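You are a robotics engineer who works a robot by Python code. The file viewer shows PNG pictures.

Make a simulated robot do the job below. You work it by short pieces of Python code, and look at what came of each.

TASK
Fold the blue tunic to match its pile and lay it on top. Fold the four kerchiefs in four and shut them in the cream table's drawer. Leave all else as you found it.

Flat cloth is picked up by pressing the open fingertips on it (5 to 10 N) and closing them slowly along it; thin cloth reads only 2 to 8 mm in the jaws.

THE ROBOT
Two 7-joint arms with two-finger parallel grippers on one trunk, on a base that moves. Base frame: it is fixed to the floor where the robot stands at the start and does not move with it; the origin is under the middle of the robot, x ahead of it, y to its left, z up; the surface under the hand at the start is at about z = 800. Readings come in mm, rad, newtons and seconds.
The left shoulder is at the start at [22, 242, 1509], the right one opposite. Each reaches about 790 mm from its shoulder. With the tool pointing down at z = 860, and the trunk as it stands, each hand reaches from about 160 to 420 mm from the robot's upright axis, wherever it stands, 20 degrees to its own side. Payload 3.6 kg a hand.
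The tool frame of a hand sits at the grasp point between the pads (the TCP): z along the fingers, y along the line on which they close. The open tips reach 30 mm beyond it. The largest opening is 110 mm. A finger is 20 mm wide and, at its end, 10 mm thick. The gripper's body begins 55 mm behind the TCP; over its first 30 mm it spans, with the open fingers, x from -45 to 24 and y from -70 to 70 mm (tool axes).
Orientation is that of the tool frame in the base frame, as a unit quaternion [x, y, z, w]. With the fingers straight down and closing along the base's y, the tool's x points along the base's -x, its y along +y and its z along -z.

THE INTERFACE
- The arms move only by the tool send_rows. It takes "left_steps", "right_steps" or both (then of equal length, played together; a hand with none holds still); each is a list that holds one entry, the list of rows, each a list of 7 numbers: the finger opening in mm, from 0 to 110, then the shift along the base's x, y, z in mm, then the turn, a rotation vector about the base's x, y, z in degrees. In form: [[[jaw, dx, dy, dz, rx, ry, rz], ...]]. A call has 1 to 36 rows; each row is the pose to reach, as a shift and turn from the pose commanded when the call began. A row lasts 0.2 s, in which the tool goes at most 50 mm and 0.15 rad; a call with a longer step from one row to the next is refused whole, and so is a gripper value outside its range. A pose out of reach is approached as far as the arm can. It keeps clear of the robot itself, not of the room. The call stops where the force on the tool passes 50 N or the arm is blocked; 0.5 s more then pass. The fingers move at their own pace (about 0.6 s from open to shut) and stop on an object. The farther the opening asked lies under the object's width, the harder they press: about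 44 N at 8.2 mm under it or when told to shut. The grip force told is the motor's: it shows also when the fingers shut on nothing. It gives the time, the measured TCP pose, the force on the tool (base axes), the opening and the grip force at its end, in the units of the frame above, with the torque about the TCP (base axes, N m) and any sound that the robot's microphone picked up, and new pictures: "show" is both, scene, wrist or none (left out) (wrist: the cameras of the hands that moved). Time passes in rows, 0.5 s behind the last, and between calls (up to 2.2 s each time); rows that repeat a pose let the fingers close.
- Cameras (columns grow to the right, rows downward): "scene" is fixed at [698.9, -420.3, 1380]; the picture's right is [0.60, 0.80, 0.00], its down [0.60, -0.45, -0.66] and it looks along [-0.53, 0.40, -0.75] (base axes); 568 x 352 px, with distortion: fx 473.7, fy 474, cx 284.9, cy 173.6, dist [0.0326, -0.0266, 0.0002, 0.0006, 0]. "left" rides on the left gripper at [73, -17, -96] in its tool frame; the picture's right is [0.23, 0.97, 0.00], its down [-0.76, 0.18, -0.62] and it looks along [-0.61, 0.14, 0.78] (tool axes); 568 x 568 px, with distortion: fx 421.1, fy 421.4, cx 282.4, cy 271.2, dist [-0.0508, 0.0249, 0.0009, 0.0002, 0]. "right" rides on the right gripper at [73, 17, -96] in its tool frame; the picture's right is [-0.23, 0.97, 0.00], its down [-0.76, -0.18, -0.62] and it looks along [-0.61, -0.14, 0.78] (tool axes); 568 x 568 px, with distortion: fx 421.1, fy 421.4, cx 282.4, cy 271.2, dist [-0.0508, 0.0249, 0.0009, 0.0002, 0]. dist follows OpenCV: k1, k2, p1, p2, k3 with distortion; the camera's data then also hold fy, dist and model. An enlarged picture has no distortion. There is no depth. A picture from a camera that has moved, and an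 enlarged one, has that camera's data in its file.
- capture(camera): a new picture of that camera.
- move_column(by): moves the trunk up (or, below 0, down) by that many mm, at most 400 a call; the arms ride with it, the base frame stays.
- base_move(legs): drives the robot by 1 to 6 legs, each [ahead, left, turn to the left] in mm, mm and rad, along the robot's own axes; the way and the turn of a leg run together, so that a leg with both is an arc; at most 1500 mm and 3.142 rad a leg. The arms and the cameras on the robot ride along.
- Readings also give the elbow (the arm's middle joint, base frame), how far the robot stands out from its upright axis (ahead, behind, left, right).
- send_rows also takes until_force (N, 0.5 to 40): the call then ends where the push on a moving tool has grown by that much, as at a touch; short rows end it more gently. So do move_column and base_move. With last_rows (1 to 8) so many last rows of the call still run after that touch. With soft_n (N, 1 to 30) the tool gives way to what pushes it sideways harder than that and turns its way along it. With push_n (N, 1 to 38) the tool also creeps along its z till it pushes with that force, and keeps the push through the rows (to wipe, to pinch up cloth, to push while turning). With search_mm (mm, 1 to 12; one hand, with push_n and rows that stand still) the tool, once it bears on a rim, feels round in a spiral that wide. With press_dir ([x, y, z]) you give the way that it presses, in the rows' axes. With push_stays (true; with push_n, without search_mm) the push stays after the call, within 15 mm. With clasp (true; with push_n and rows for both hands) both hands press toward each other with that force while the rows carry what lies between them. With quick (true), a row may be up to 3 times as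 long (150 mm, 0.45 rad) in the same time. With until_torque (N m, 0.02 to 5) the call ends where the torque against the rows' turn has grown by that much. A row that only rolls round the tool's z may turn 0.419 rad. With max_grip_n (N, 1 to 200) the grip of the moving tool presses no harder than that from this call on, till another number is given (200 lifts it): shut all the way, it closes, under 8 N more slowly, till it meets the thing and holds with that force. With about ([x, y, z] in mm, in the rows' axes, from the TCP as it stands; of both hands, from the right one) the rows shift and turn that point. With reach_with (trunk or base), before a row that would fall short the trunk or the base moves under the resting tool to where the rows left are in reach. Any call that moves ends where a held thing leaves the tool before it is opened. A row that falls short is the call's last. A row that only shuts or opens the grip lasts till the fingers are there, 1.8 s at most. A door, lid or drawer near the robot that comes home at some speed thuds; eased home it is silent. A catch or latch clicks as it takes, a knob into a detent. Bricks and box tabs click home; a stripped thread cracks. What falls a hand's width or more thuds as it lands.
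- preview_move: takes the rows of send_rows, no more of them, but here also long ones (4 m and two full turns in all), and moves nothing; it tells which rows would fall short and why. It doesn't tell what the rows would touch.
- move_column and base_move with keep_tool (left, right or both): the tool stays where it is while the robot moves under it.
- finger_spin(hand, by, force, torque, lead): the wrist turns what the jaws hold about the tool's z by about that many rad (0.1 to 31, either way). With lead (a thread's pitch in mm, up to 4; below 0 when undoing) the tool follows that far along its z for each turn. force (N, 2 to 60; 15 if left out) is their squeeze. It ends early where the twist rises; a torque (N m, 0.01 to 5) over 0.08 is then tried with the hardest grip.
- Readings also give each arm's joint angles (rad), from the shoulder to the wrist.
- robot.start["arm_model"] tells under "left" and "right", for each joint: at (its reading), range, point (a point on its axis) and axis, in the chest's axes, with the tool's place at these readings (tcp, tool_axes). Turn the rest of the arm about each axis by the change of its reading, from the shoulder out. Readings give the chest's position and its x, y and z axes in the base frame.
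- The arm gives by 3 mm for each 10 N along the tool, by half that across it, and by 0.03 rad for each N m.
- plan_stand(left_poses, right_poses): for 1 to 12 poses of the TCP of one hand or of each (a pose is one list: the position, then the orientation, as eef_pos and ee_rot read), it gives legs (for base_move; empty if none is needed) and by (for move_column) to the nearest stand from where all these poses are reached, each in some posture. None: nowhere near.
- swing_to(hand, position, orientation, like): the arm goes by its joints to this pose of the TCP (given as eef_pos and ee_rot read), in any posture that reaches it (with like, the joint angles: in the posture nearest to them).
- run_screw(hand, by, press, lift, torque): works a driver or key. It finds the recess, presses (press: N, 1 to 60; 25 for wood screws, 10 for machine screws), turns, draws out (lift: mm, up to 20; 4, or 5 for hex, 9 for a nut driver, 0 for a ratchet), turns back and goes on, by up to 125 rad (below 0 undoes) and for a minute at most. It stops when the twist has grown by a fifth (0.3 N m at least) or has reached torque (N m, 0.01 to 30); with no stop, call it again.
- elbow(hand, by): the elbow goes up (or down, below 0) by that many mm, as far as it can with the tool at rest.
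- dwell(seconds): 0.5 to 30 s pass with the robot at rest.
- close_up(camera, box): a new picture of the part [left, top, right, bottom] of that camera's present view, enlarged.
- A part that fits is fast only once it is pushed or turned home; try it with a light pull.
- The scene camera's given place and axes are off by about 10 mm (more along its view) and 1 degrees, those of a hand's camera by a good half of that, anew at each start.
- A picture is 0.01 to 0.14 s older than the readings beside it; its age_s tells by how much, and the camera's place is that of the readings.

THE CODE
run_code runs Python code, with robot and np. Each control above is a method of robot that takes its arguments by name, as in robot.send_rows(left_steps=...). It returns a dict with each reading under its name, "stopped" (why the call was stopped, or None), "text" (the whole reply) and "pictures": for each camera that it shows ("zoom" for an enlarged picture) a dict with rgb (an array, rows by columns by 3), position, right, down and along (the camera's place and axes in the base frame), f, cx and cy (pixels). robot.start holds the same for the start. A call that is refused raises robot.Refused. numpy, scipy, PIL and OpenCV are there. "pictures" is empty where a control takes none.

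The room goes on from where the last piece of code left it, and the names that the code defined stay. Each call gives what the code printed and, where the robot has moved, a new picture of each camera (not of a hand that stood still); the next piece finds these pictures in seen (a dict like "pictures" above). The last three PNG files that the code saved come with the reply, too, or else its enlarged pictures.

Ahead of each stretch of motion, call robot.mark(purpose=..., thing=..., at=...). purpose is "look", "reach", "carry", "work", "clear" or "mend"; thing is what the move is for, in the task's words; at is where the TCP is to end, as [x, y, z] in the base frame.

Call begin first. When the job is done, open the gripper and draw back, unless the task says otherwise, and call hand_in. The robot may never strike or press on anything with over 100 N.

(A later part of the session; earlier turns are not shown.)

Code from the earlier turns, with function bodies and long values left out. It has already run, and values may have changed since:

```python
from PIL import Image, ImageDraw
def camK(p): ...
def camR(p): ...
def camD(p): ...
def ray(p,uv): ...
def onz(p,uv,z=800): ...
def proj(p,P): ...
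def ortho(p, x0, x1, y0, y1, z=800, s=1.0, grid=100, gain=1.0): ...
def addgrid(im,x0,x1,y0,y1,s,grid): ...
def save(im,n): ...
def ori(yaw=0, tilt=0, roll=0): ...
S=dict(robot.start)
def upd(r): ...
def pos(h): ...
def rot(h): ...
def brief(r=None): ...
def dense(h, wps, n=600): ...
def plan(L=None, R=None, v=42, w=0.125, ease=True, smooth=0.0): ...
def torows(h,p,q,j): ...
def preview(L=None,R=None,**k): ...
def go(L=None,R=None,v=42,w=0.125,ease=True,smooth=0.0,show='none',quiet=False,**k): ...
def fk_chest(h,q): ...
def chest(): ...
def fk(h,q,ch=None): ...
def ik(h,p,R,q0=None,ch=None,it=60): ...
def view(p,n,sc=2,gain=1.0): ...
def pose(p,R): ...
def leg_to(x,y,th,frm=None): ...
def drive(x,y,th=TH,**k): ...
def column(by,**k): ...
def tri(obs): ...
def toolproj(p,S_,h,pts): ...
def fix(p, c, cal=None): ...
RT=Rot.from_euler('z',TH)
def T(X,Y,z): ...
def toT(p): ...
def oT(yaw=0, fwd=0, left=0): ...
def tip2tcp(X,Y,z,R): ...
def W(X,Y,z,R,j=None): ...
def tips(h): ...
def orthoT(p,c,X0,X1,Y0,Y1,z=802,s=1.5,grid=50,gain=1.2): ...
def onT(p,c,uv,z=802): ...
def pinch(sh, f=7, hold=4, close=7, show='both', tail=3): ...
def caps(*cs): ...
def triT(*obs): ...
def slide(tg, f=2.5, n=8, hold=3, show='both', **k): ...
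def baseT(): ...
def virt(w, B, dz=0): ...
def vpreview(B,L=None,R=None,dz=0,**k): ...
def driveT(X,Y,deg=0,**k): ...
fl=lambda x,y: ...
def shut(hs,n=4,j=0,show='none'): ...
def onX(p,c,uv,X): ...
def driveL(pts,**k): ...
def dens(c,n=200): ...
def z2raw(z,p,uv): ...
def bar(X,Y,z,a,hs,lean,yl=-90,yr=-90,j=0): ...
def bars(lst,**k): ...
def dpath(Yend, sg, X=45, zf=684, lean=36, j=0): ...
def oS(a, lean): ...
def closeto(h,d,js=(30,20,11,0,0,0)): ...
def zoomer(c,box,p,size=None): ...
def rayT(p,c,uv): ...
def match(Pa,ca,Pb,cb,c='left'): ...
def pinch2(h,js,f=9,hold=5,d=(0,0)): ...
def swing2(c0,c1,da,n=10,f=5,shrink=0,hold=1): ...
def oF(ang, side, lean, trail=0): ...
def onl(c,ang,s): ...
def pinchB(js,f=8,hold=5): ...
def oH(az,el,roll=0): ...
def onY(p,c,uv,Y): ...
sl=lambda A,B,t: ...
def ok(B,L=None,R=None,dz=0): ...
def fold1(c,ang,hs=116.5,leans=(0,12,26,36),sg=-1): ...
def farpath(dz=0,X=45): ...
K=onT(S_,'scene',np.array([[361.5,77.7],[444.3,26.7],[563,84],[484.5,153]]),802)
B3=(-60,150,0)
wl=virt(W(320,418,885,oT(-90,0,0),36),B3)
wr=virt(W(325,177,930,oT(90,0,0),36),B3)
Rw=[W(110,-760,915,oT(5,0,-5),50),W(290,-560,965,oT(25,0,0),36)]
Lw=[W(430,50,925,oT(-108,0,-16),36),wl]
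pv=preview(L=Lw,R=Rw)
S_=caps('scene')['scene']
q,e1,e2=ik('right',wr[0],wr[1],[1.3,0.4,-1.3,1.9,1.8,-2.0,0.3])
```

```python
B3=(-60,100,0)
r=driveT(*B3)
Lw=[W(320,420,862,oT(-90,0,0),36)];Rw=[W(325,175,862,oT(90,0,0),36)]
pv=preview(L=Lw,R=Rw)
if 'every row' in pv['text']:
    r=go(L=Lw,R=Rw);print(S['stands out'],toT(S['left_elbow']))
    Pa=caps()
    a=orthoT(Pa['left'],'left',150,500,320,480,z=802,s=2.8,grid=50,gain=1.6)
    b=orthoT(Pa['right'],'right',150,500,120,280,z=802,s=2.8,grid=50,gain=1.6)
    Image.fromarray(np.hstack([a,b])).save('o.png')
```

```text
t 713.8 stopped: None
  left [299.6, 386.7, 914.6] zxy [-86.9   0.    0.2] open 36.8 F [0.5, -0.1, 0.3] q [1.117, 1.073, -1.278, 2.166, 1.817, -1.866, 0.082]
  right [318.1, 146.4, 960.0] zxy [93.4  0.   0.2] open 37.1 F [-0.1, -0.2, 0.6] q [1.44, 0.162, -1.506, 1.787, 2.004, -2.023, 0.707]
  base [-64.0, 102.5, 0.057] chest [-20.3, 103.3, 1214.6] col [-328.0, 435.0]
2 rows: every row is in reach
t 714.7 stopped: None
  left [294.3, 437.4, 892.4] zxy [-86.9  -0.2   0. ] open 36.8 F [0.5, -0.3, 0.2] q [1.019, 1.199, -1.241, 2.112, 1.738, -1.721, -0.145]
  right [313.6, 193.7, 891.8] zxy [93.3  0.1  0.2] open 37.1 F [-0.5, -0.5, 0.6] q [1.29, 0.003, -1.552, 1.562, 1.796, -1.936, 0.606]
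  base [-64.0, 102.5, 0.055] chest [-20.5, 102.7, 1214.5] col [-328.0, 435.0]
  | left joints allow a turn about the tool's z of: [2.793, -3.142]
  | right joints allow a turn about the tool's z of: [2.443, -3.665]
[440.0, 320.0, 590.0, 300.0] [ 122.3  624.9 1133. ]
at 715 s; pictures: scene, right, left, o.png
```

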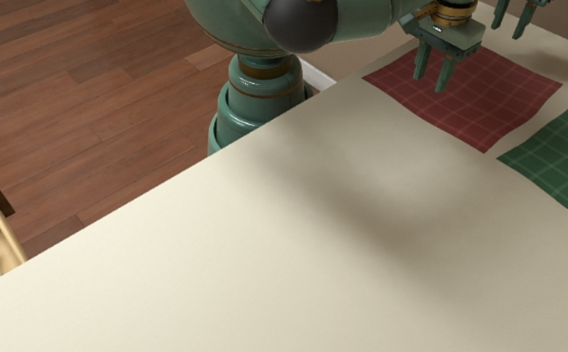

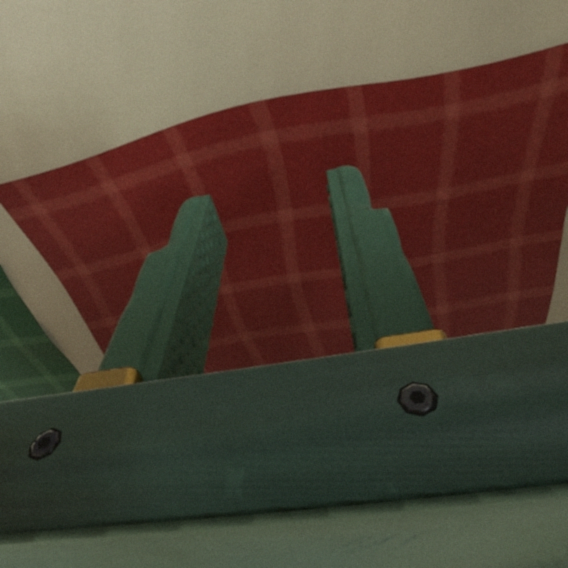

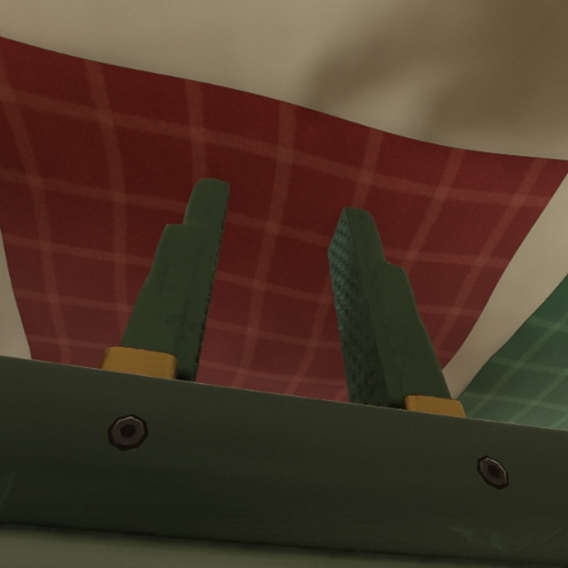

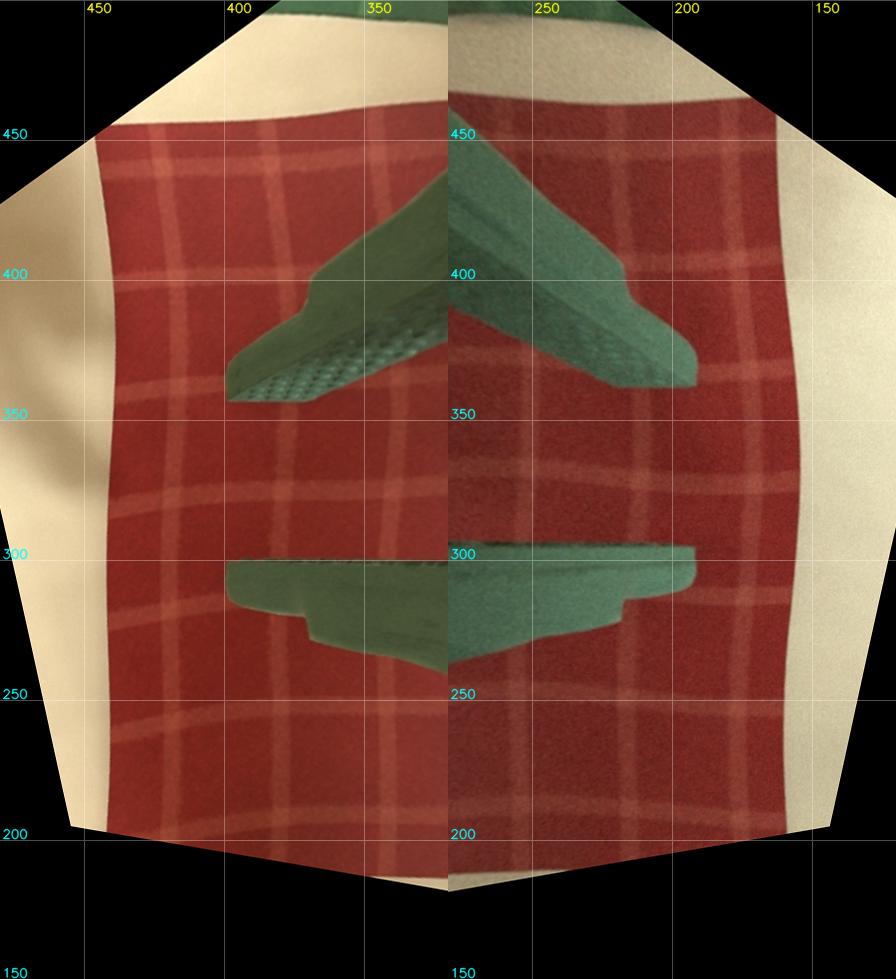

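```python
r=go(L=[W(318,421,809,oT(-89,0,0),36)],R=[W(324,175,809,oT(91,0,0),36)],v=30,quiet=True)
r=pinchB([30,24,18,12,6,0,0,0],f=7,hold=4)
Pa=caps('left','right')
im=np.hstack([Pa['left']['rgb'],Pa['right']['rgb']]);Image.fromarray(np.clip(im*1.6,0,255).astype(np.uint8)).save('ab.png')
if min(S['left_opening'],S['right_opening'])>1.2:
    tl,tr=tips('left'),tips('right');m=(tl+tr)/2;hs=np.linalg.norm((tl-tr)[:2])/2-0.3;a0=np.degrees(np.arctan2(-(tl-tr)[0],(tl-tr)[1]));print(m,hs,a0)
    robot.mark(purpose='work',thing='red kerchief',at=[float(x) for x in T(m[0],m[1]-hs,980)])
    Lw,Rw=bars([(m[0],m[1],880,a0,hs,0),(m[0],m[1],950,a0,hs,0)],yr=90)
    r=go(L=Lw,R=Rw,v=28)
```

```text
left 2.0 44.1 [0.9, -1.1, 5.8] [318.  421.1 801.8] None
right 2.0 44.3 [-1.0, -1.6, 7.3] [323.9 175.2 802.7] None
[320.95 298.15 802.25] 122.68538531061324 1.374462188100404
t 720.1 stopped: None
  left [292.4, 439.3, 977.7] zxy [-85.4   0.2  -0.3] open 2.0 F [0.7, -0.5, 0.0] q [1.203, 1.262, -1.175, 2.208, 2.04, -1.941, 0.003]
  right [313.8, 194.0, 977.4] zxy [94.9  0.4  0.2] open 2.0 F [-0.4, -0.5, 0.2] q [1.501, 0.007, -1.515, 1.644, 2.056, -2.012, 0.689]
  base [-64.0, 102.5, 0.057] chest [-20.5, 103.0, 1214.6] col [-328.0, 435.0]
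  | left joints allow a turn about the tool's z of: [3.491, -2.967]
  | right joints allow a turn about the tool's z of: [3.142, -4.014]
at 720 s; pictures: scene, right, left, ab.png
```

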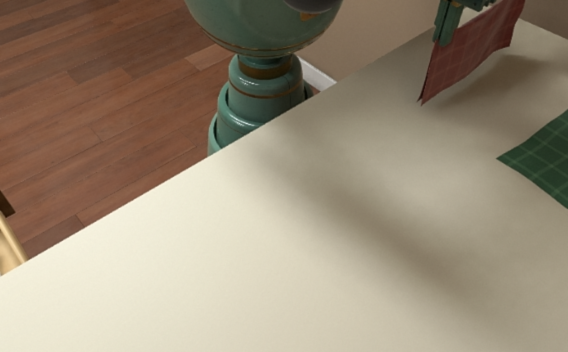

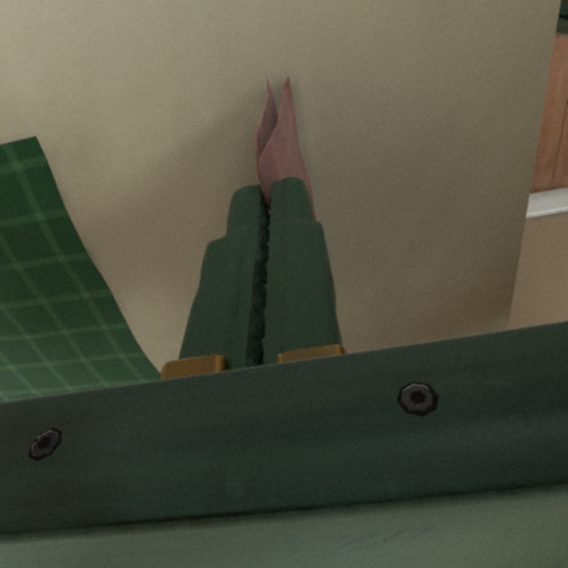

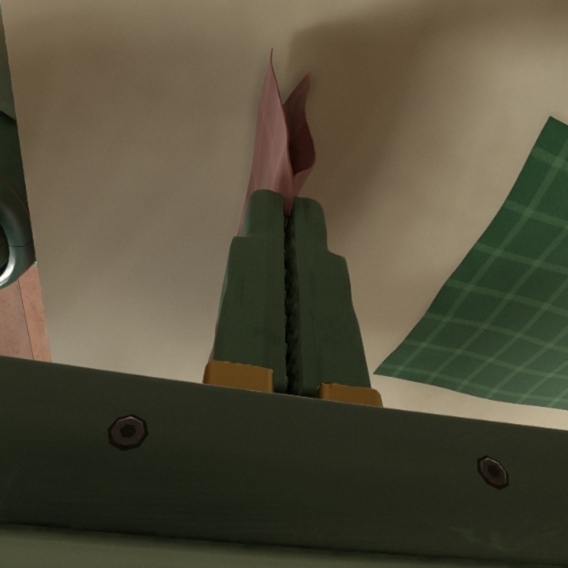

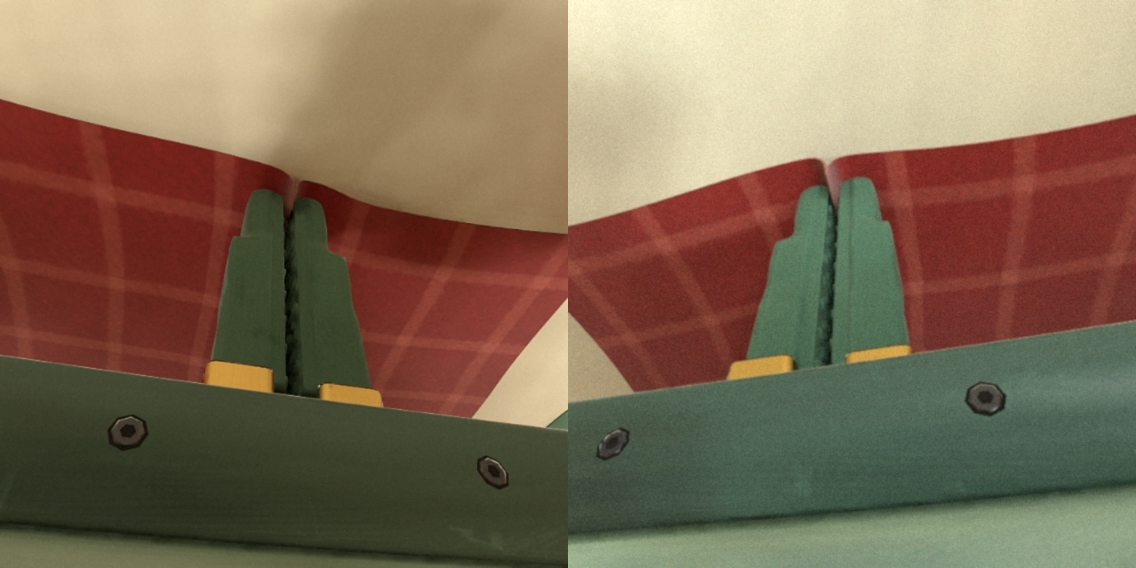

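```python
def fold1(c,ang,hs,H,leans=(3,12,26,36)):
    d=np.array([np.cos(np.radians(ang)),np.sin(np.radians(ang))]);h=H-18;e=np.array(c)-(h-H/2)*d
    st=(*(e+(h+6)*d),802+h+20,ang,hs,0)
    return st,[(*(e+s*d),z,ang,hs,l) for (s,z),l in zip(((h-4,802+h),(64,864),(23,827),(0,814)),leans)],e,d
c=(415,-150);ang=58
st,F,e,d=fold1(c,ang,hs,141)
r=driveT(-40,-140,0)
tl,tr=tips('left'),tips('right');m=(tl+tr)/2;print(m,st)
Lw,Rw=bars([((m[0]+st[0])/2,(m[1]+st[1])/2,950,30,hs,0),st],yr=90);L2,R2=bars(F,yr=90)
pv=preview(L=Lw+L2,R=Rw+R2)
robot.mark(purpose='work',thing='red kerchief',at=[float(x) for x in R2[-1][0]])
if 'every row' in pv['text']:
    r=go(L=Lw,R=Rw,v=30,w=0.09,smooth=0.7)
```

```text
t 723.1 stopped: None
  left [323.5, 189.3, 977.6] zxy [-85.2   0.2  -0. ] open 2.0 F [0.6, -0.7, 0.2] q [1.203, 1.26, -1.176, 2.208, 2.039, -1.941, 0.005]
  right [344.9, -56.1, 977.6] zxy [94.9  0.3 -0. ] open 2.0 F [-0.5, -0.7, 0.8] q [1.501, 0.009, -1.515, 1.646, 2.054, -2.011, 0.689]
  base [-36.5, -147.0, 0.052] chest [11.0, -147.9, 1214.5] col [-328.0, 435.0]
[337.5   46.65 947.6 ] (np.float64(455.53882371384015), np.float64(-85.12432064403342), 945, 58, np.float64(122.68538531061324), 0)
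15 rows: every row is in reach
t 726.0 stopped: None
  left [352.2, 2.7, 974.2] zxy [-28.6  -0.   -0.4] open 1.7 F [0.5, -0.2, 0.2] q [1.475, 0.661, -1.485, 2.098, 2.037, -1.969, 1.517]
  right [567.4, -113.8, 974.7] zxy [151.5  -0.3   0.1] open 2.0 F [-0.5, -0.3, 0.5] q [1.484, -0.166, -1.154, 0.588, 1.742, -2.0, -1.234]
  base [-36.6, -146.9, 0.052] chest [10.6, -145.2, 1214.5] col [-328.0, 435.0]
  | left joints allow a turn about the tool's z of: [4.887, -1.571]
  | right joints allow a turn about the tool's z of: [4.189, -1.745]
at 726 s; pictures: scene, right, left
```

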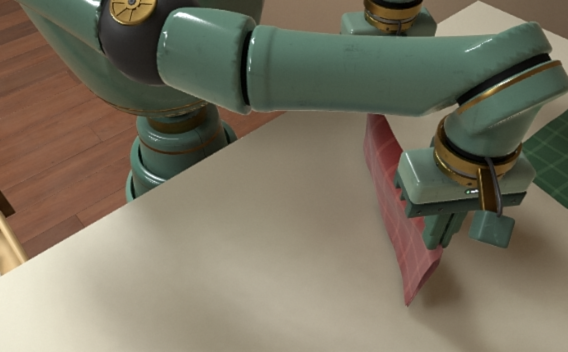

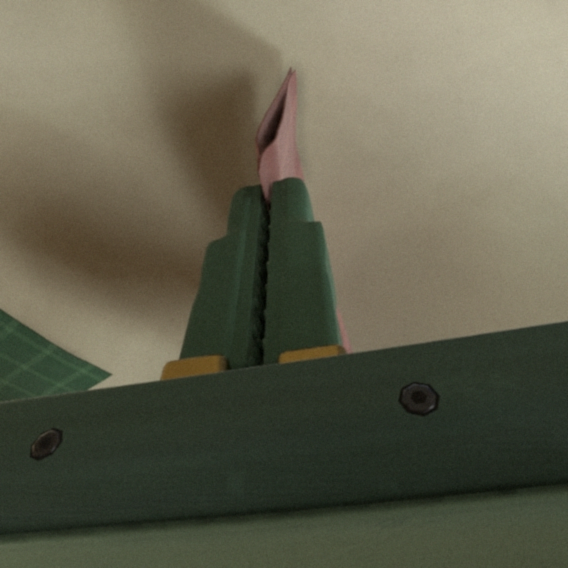

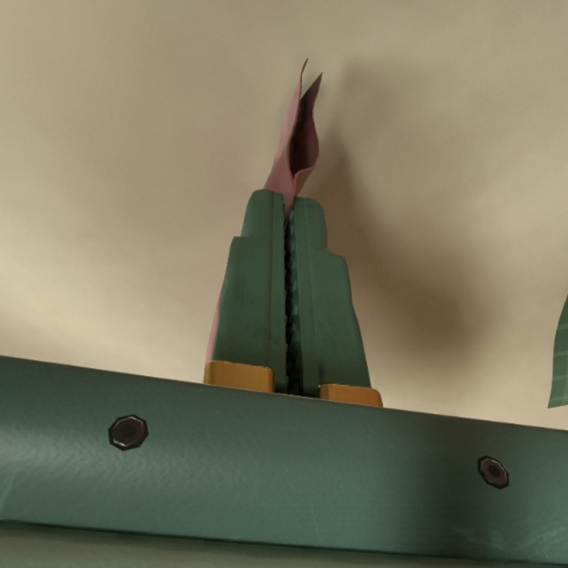

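```python
def trail_release(F,e,d,hs,thing):
    L2,R2=bars(F,yr=90)
    r=go(L=L2,R=R2,v=22,w=0.09,smooth=0.7,quiet=True)
    robot.mark(purpose='clear',thing=thing,at=[float(x) for x in T(*(e-30*d),890)])
    Lw,Rw=bars([(*(e-2*d),814,58,hs,36),(*(e-24*d),813,58,hs,38),(*(e-34*d),826,58,hs,36)],yr=90,j=12)
    return go(L=Lw,R=Rw,v=11,ease=False)
r=trail_release(F,e,d,hs,'red kerchief')
S_=caps('scene')['scene'];view(S_,'s.png',2,1.1)
Image.fromarray(orthoT(S_,'scene',240,600,-320,20,z=804,s=2.8,grid=50,gain=1.4)).save('o.png')
```

```text
t 730.9 stopped: None
  left [265.0, -157.6, 850.4] zxy [-29.1  36.2   0.4] open 11.9 F [0.7, -0.2, -0.1] q [1.422, -0.305, -2.073, 1.634, 2.059, -2.288, 2.34]
  right [479.9, -275.9, 850.4] zxy [151.5 -36.2   0.5] open 11.9 F [-0.8, -0.1, 0.5] q [0.724, 0.723, -0.901, 1.726, 1.391, -1.15, -1.576]
  base [-36.5, -146.9, 0.052] chest [10.5, -145.9, 1214.5] col [-328.0, 435.0]
  | left joints allow a turn about the tool's z of: [5.585, -0.698]
  | right joints allow a turn about the tool's z of: [4.712, -1.396]
at 731 s; pictures: scene, right, left, s.png, o.png
```

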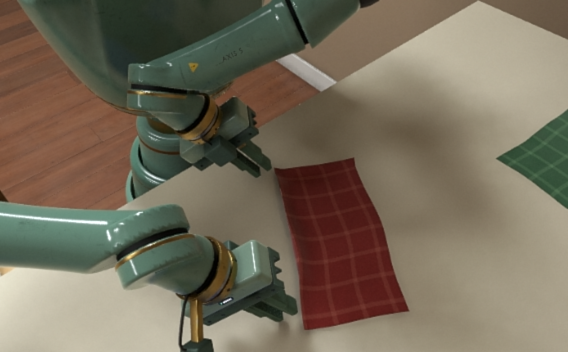

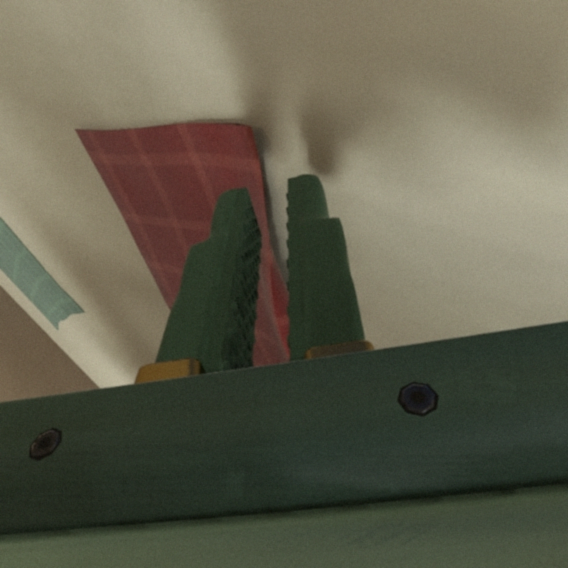

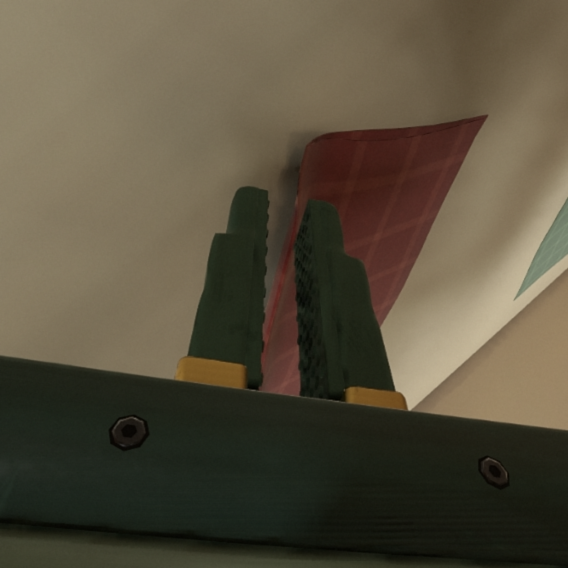

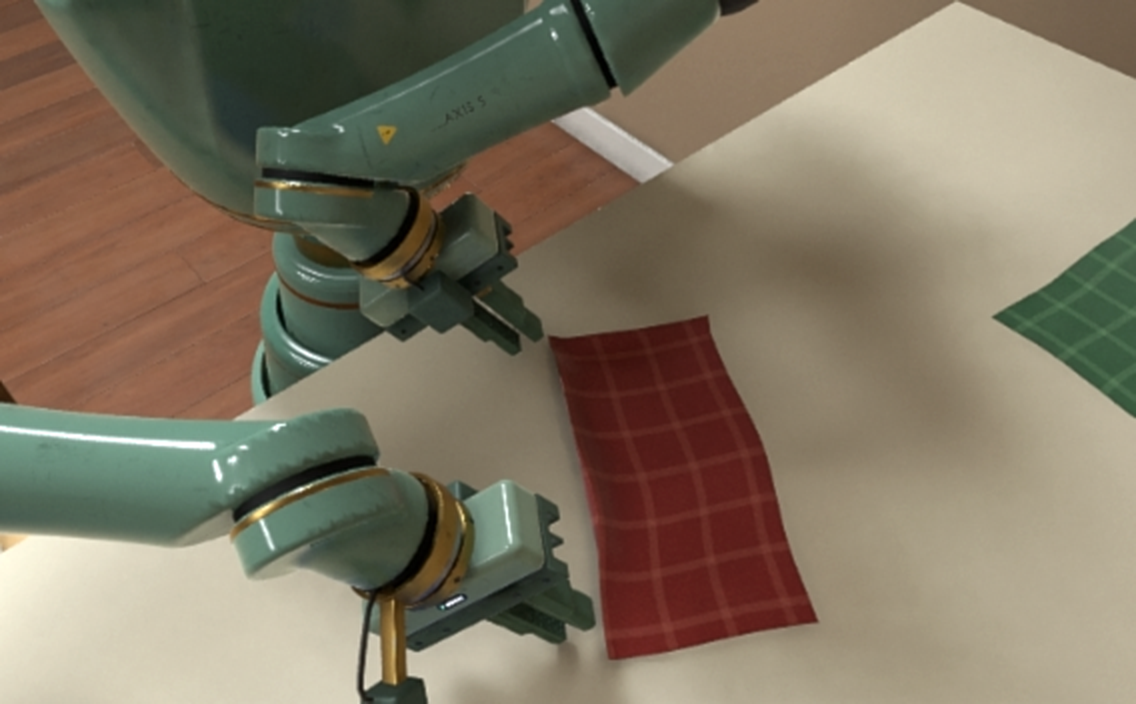

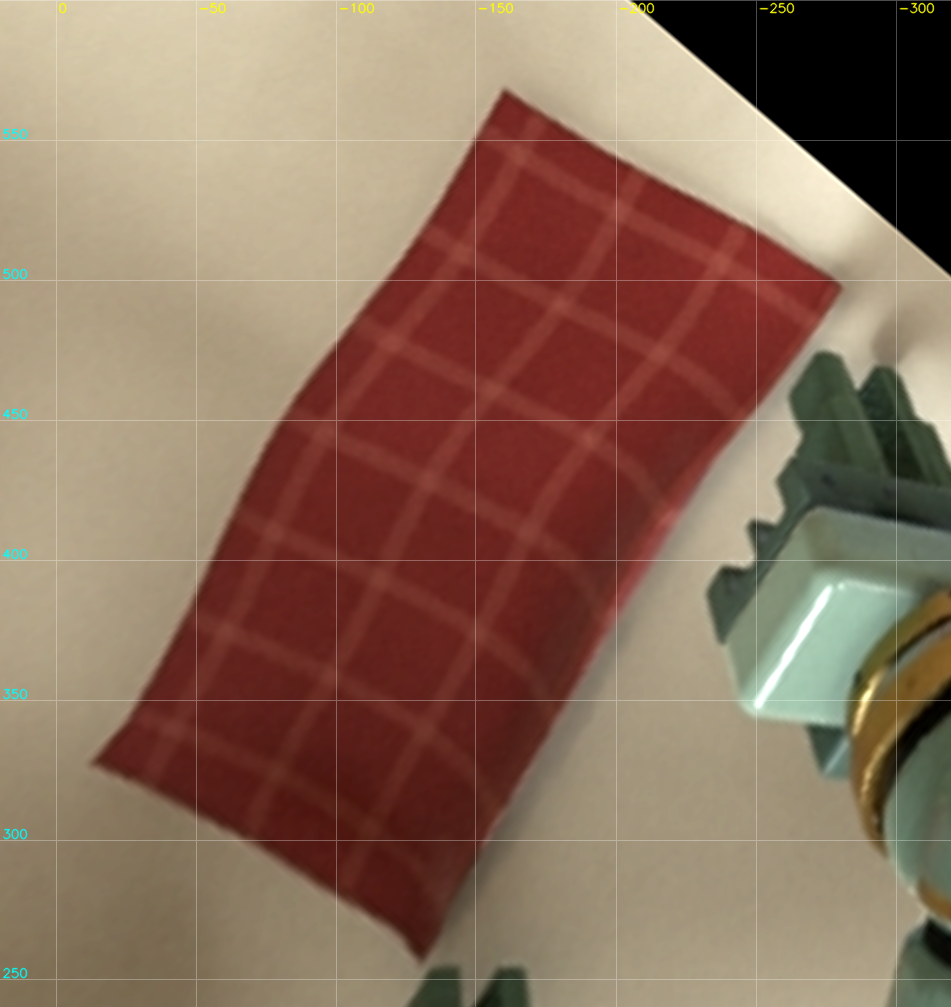

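```python
c=(419,-145);ang=62
def hover2(c,ang,s0=50,s1=-52):
    Lw=[W(330,-130,875,oT(-65,18,5),30),W(410,-90,880,oT(-105,0,-8),48),W(*onl(c,ang,s0),850,oF(ang,1,16),52)]
    Rw=[W(455,-280,868,oT(120,18,22),30),W(410,-228,878,oT(82,12,20),48),W(*onl(c,ang,s1),853,oF(ang,-1,22),52)]
    return Lw,Rw
Lw,Rw=hover2(c,ang)
pv=preview(L=Lw,R=Rw)
robot.mark(purpose='reach',thing='red kerchief',at=[float(x) for x in W(*onl(c,ang,-44),805,oF(ang,-1,22))[0]])
if 'every row' in pv['text']:
    r=go(L=Lw,R=Rw,smooth=1.0)
    Pa=caps()
    a=orthoT(Pa['left'],'left',260,580,-290,0,z=804,s=2.2,grid=50,gain=1.8)
    b=orthoT(Pa['right'],'right',260,580,-290,0,z=804,s=2.2,grid=50,gain=1.8)
    Image.fromarray(np.hstack([a,b])).save('o.png')
    im=np.hstack([Pa['left']['rgb'],Pa['right']['rgb']]);Image.fromarray(np.clip(im*1.8,0,255).astype(np.uint8)).save('ab.png')
```

```text
16 rows: every row is in reach
t 734.5 stopped: None
  left [451.0, -66.6, 878.1] zxy [-114.3   -0.2  -16.2] open 52.8 F [0.4, -0.2, 0.3] q [1.148, 0.353, -1.225, 1.417, 1.855, -1.792, -0.534]
  right [401.5, -176.6, 881.2] zxy [ 65.3   0.2 -21.9] open 52.8 F [0.0, -0.2, 0.6] q [0.826, 0.478, -1.037, 1.929, 1.386, -1.749, 0.592]
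  base [-36.6, -146.9, 0.052] chest [10.8, -145.5, 1214.1] col [-328.0, 435.0]
  | left joints allow a turn about the tool's z of: [2.443, -3.665]
  | right joints allow a turn about the tool's z of: [2.443, -3.665]
at 735 s; pictures: scene, right, left, o.png, ab.png
```

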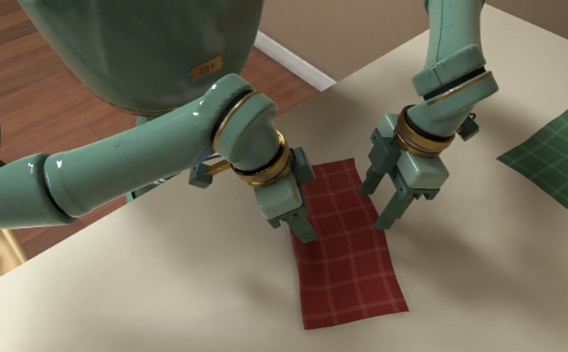

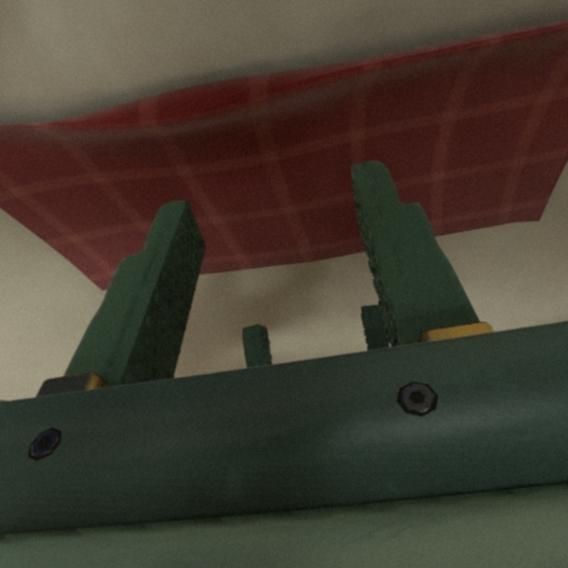

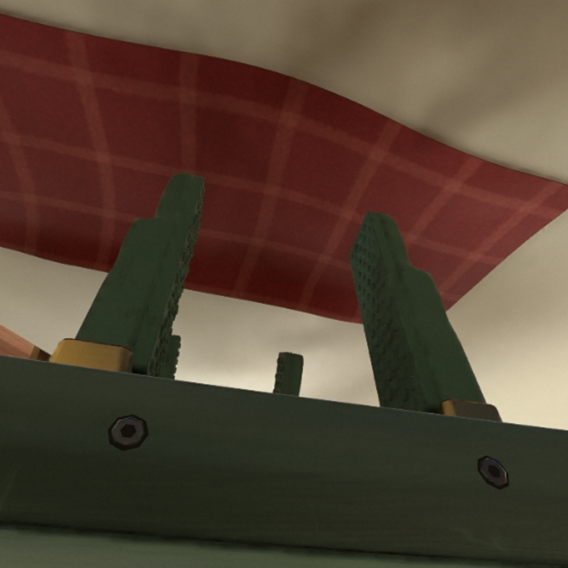

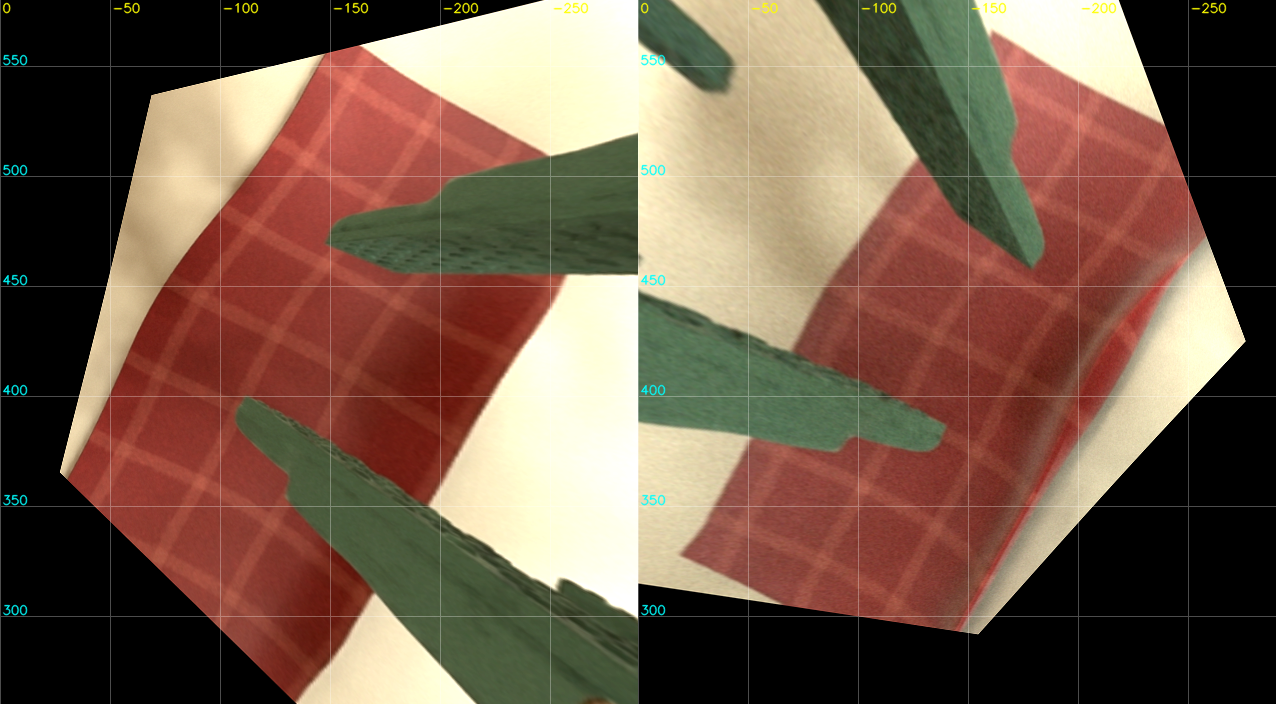

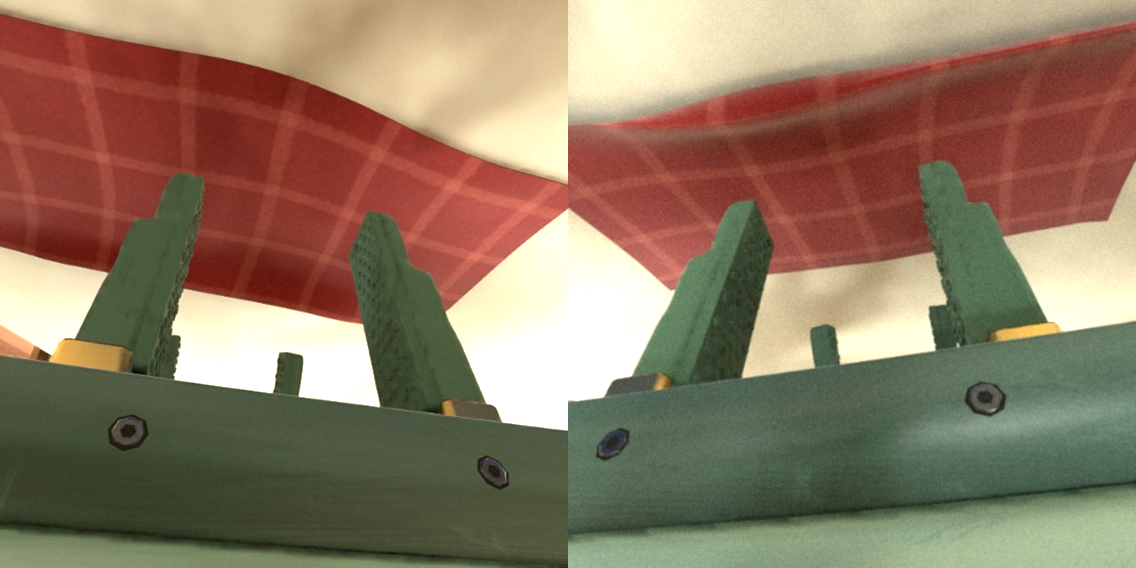

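```python
c=(418.5,-140.5);ang=64.5
Lw=[W(*onl(c,ang,49),813,oF(ang,1,16),52)];Rw=[W(*onl(c,ang,-48),815,oF(ang,-1,22),52)]
r=go(L=Lw,R=Rw,v=24,quiet=True)
r=pinchB([45,38,31,24,17,10,0,0,0])
def look2(g=1.8):
    global Pa
    Pa=caps()
    zl,flz=zoomer('left',[160,60,420,320],Pa['left'],(700,700));zr,fr=zoomer('right',[140,50,400,310],Pa['right'],(700,700))
    Image.fromarray(np.hstack([np.array(Image.fromarray(np.clip(z['rgb']*g,0,255).astype(np.uint8)).resize((700,700),Image.LANCZOS)) for z in(zl,zr)])).save('ab.png')
    zs,fs=zoomer('scene',[260,150,440,330],Pa['scene'],(800,800))
    Image.fromarray(np.clip(zs['rgb']*1.7,0,255).astype(np.uint8)).resize((800,800),Image.LANCZOS).save('zs.png')
look2()
```

```text
left 2.0 43.8 [-1.9, -4.1, 7.9] [438.5 -98.6 807.5] None
right 2.0 11.2 [0.5, 1.4, 7.6] [ 397.1 -183.2  806.8] None
at 743 s; pictures: scene, right, left, ab.png, zs.png
```

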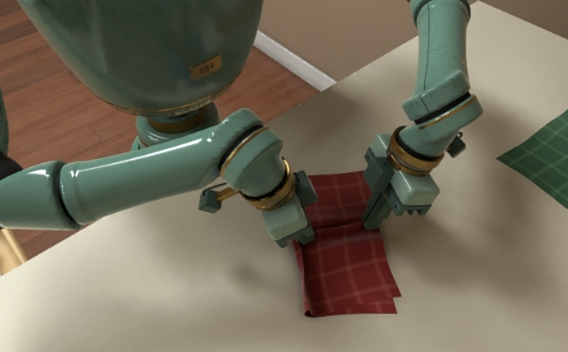

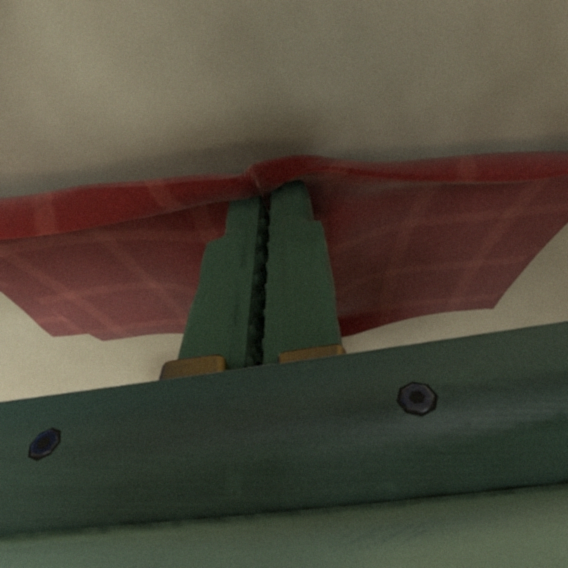

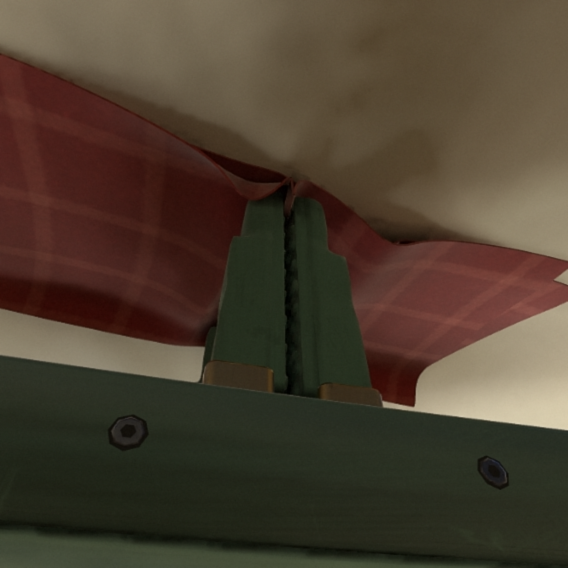

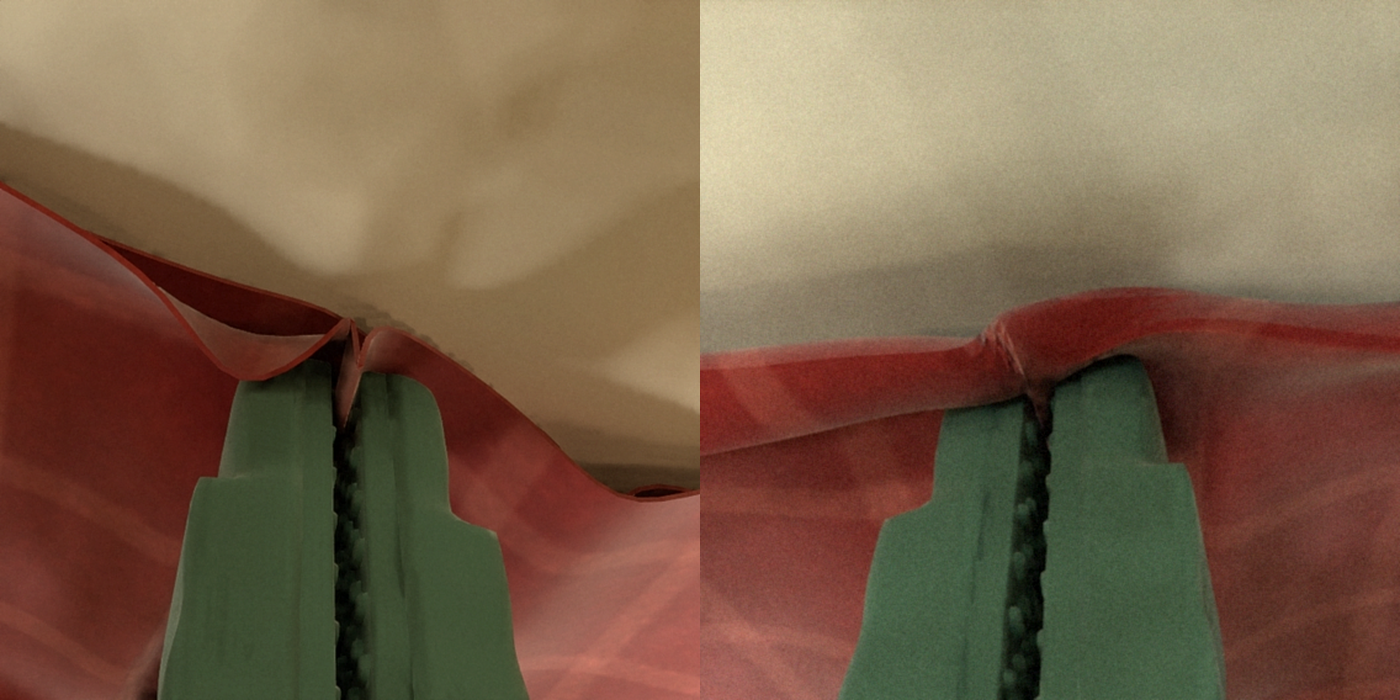

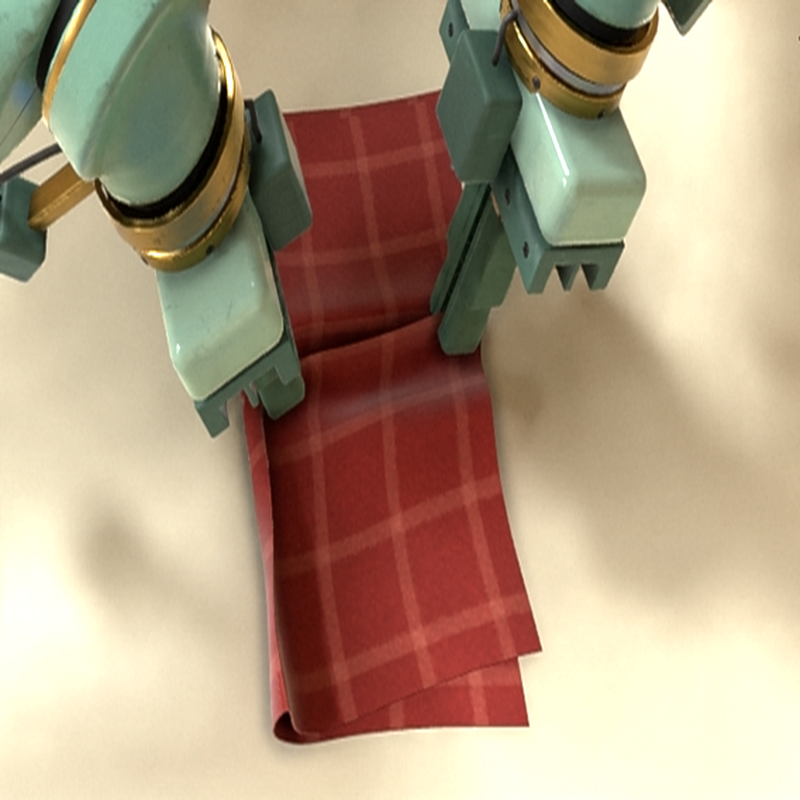

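```python
def torq():
    for h in('left','right'):
        R=rot(h);print(h,'F',np.round(RT.inv().apply(S[h+'_wrist_force']),1),'Ttool',np.round(R.inv().apply(S[h+'_wrist_torque']),3),tips(h),S[h+'_opening'])
torq()
robot.mark(purpose='mend',thing='red kerchief',at=[float(x) for x in pos('left')])
r=pinchB([7,14,21,28,35,42,48,52,52],f=8,hold=1)
torq();look2()
```

```text
left F [-2.1 -4.   7.9] Ttool [ 0.13 -0.14  0.  ] [438.5 -98.6 807.5] 2.0
right F [0.6 1.4 7.6] Ttool [ 0.12 -0.12  0.02] [ 397.1 -183.2  806.8] 2.0
left 51.3 0.1 [2.2, -0.9, 7.5] [440.2 -97.1 804.9] None
right 51.6 0.0 [-1.5, -0.6, 8.6] [ 397.3 -183.6  806.8] None
left F [ 2.1 -1.   7.5] Ttool [ 0.22  0.02 -0.05] [440.2 -97.1 804.9] 51.3
right F [-1.5 -0.5  8.6] Ttool [ 0.07  0.06 -0.02] [ 397.3 -183.6  806.8] 51.6
at 748 s; pictures: scene, right, left, ab.png, zs.png
```

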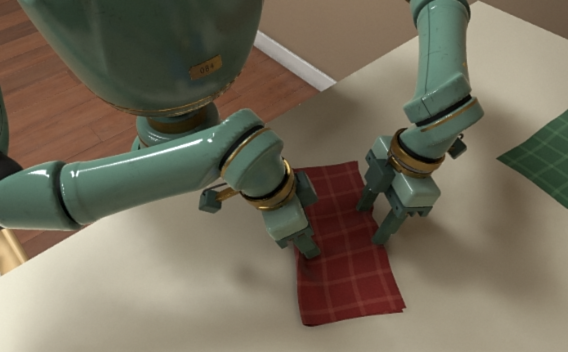

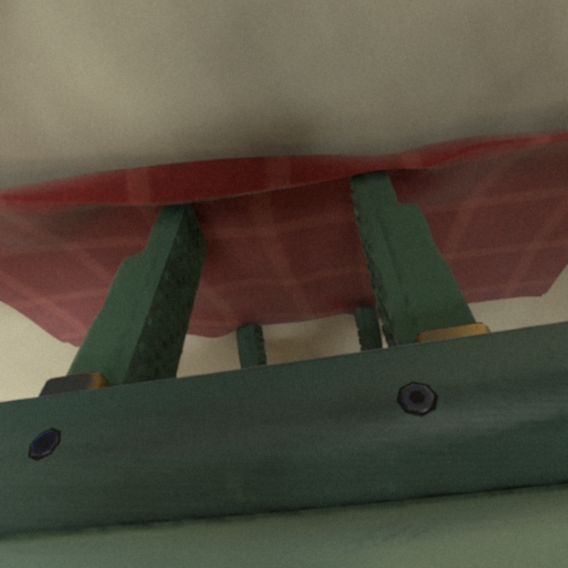

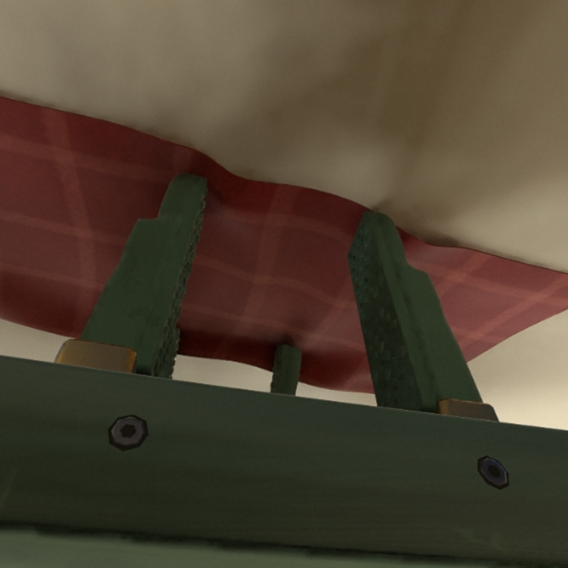

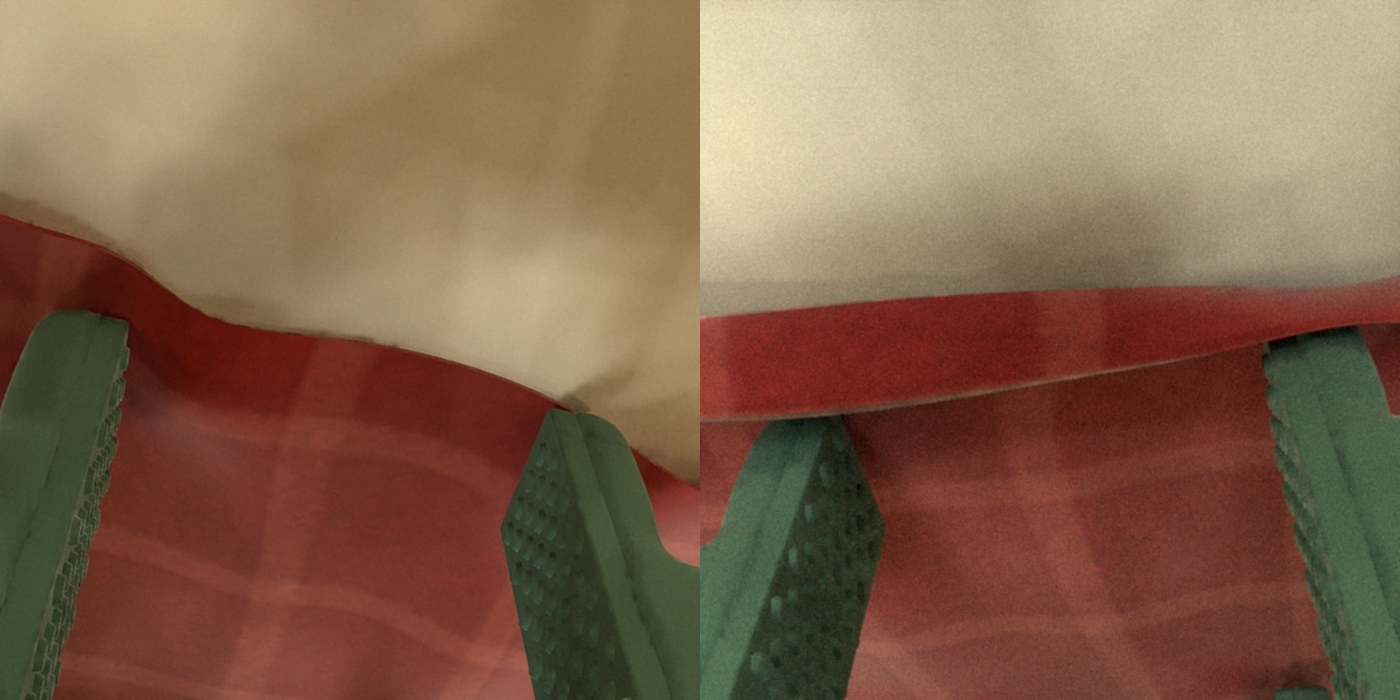

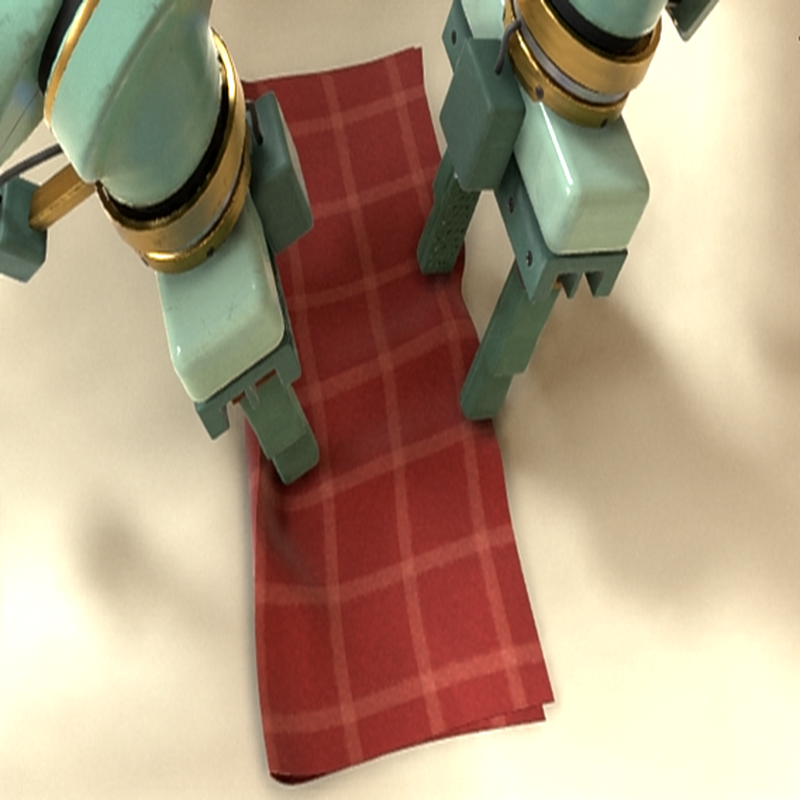

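```python
tl=tips('left');tr=tips('right')
r=go(L=[W(tl[0]-1,tl[1]-2,813,oF(ang,1,16),52),W(*onl(c,ang,38),812,oF(ang-1,1,17),52)],R=[W(tr[0],tr[1],812,oF(ang,-1,22),52),W(*onl(c,ang,-49),813,oF(ang,-1,23),52)],v=8,ease=False,quiet=True)
torq();T0={h:np.array(S[h+'_wrist_torque']) for h in('left','right')};F0={h:np.array(S[h+'_wrist_force']) for h in('left','right')}
r=pinchB([52,52],f=11,hold=4)
def bal():
    out={}
    for h in('left','right'):
        R=rot(h).inv();F=R.apply(np.array(S[h+'_wrist_force'])-F0[h]);Tq=R.apply(np.array(S[h+'_wrist_torque'])-T0[h])
        out[h]=1000*(Tq[0]+0.030*F[1])/F[2];print(h,'F',F.round(1),'T',Tq.round(3),'load at y =',round(out[h],1),tips(h))
    return out
b=bal()
```

```text
left F [ 0.6 -0.2  0.3] Ttool [0.12 0.01 0.01] [ 435.  -105.3  808.4] 51.6
right F [-0.6 -0.3  0.2] Ttool [ 0.07 -0.05 -0.02] [ 397.8 -185.5  810. ] 51.9
left 51.6 0.0 [2.1, -0.1, 9.3] [ 434.4 -106.   805. ] None
right 51.9 0.2 [-1.4, -0.6, 10.8] [ 397.6 -184.9  807. ] None
left F [-2.   1.4 -8.8] T [-0.    0.05 -0.01] load at y = -4.5 [ 434.4 -106.   805. ]
right F [ -3.6   0.6 -10. ] T [ 0.1   0.08 -0.02] load at y = -11.5 [ 397.6 -184.9  807. ]
at 750 s; pictures: scene, left
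```

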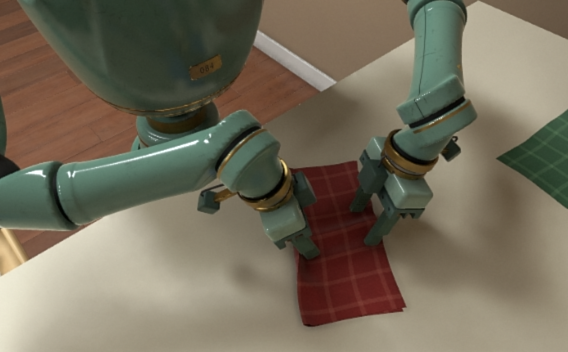

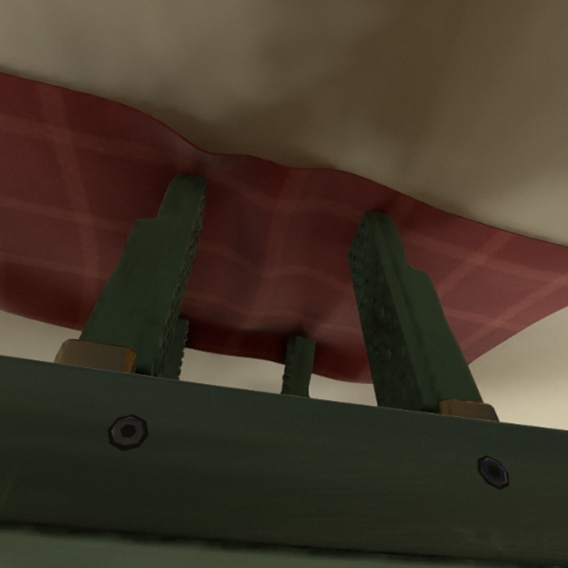

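```python
robot.mark(purpose='reach',thing='red kerchief',at=[float(x) for x in pos('left')])
r=pinchB([47,41,35,30,30],f=11,hold=1)
b=bal();look2()
```

```text
left 29.3 0.0 [0.6, 0.1, 12.2] [ 434.1 -105.9  805. ] None
right 29.6 0.2 [0.3, 0.4, 9.1] [ 397.5 -185.1  807. ] None
left F [ -3.2  -0.1 -11.5] T [ 0.1   0.07 -0.04] load at y = -8.6 [ 434.1 -105.9  805. ]
right F [-4.4 -0.6 -7.8] T [ 0.1  -0.04 -0.05] load at y = -10.9 [ 397.5 -185.1  807. ]
at 753 s; pictures: scene, right, left, ab.png, zs.png
```

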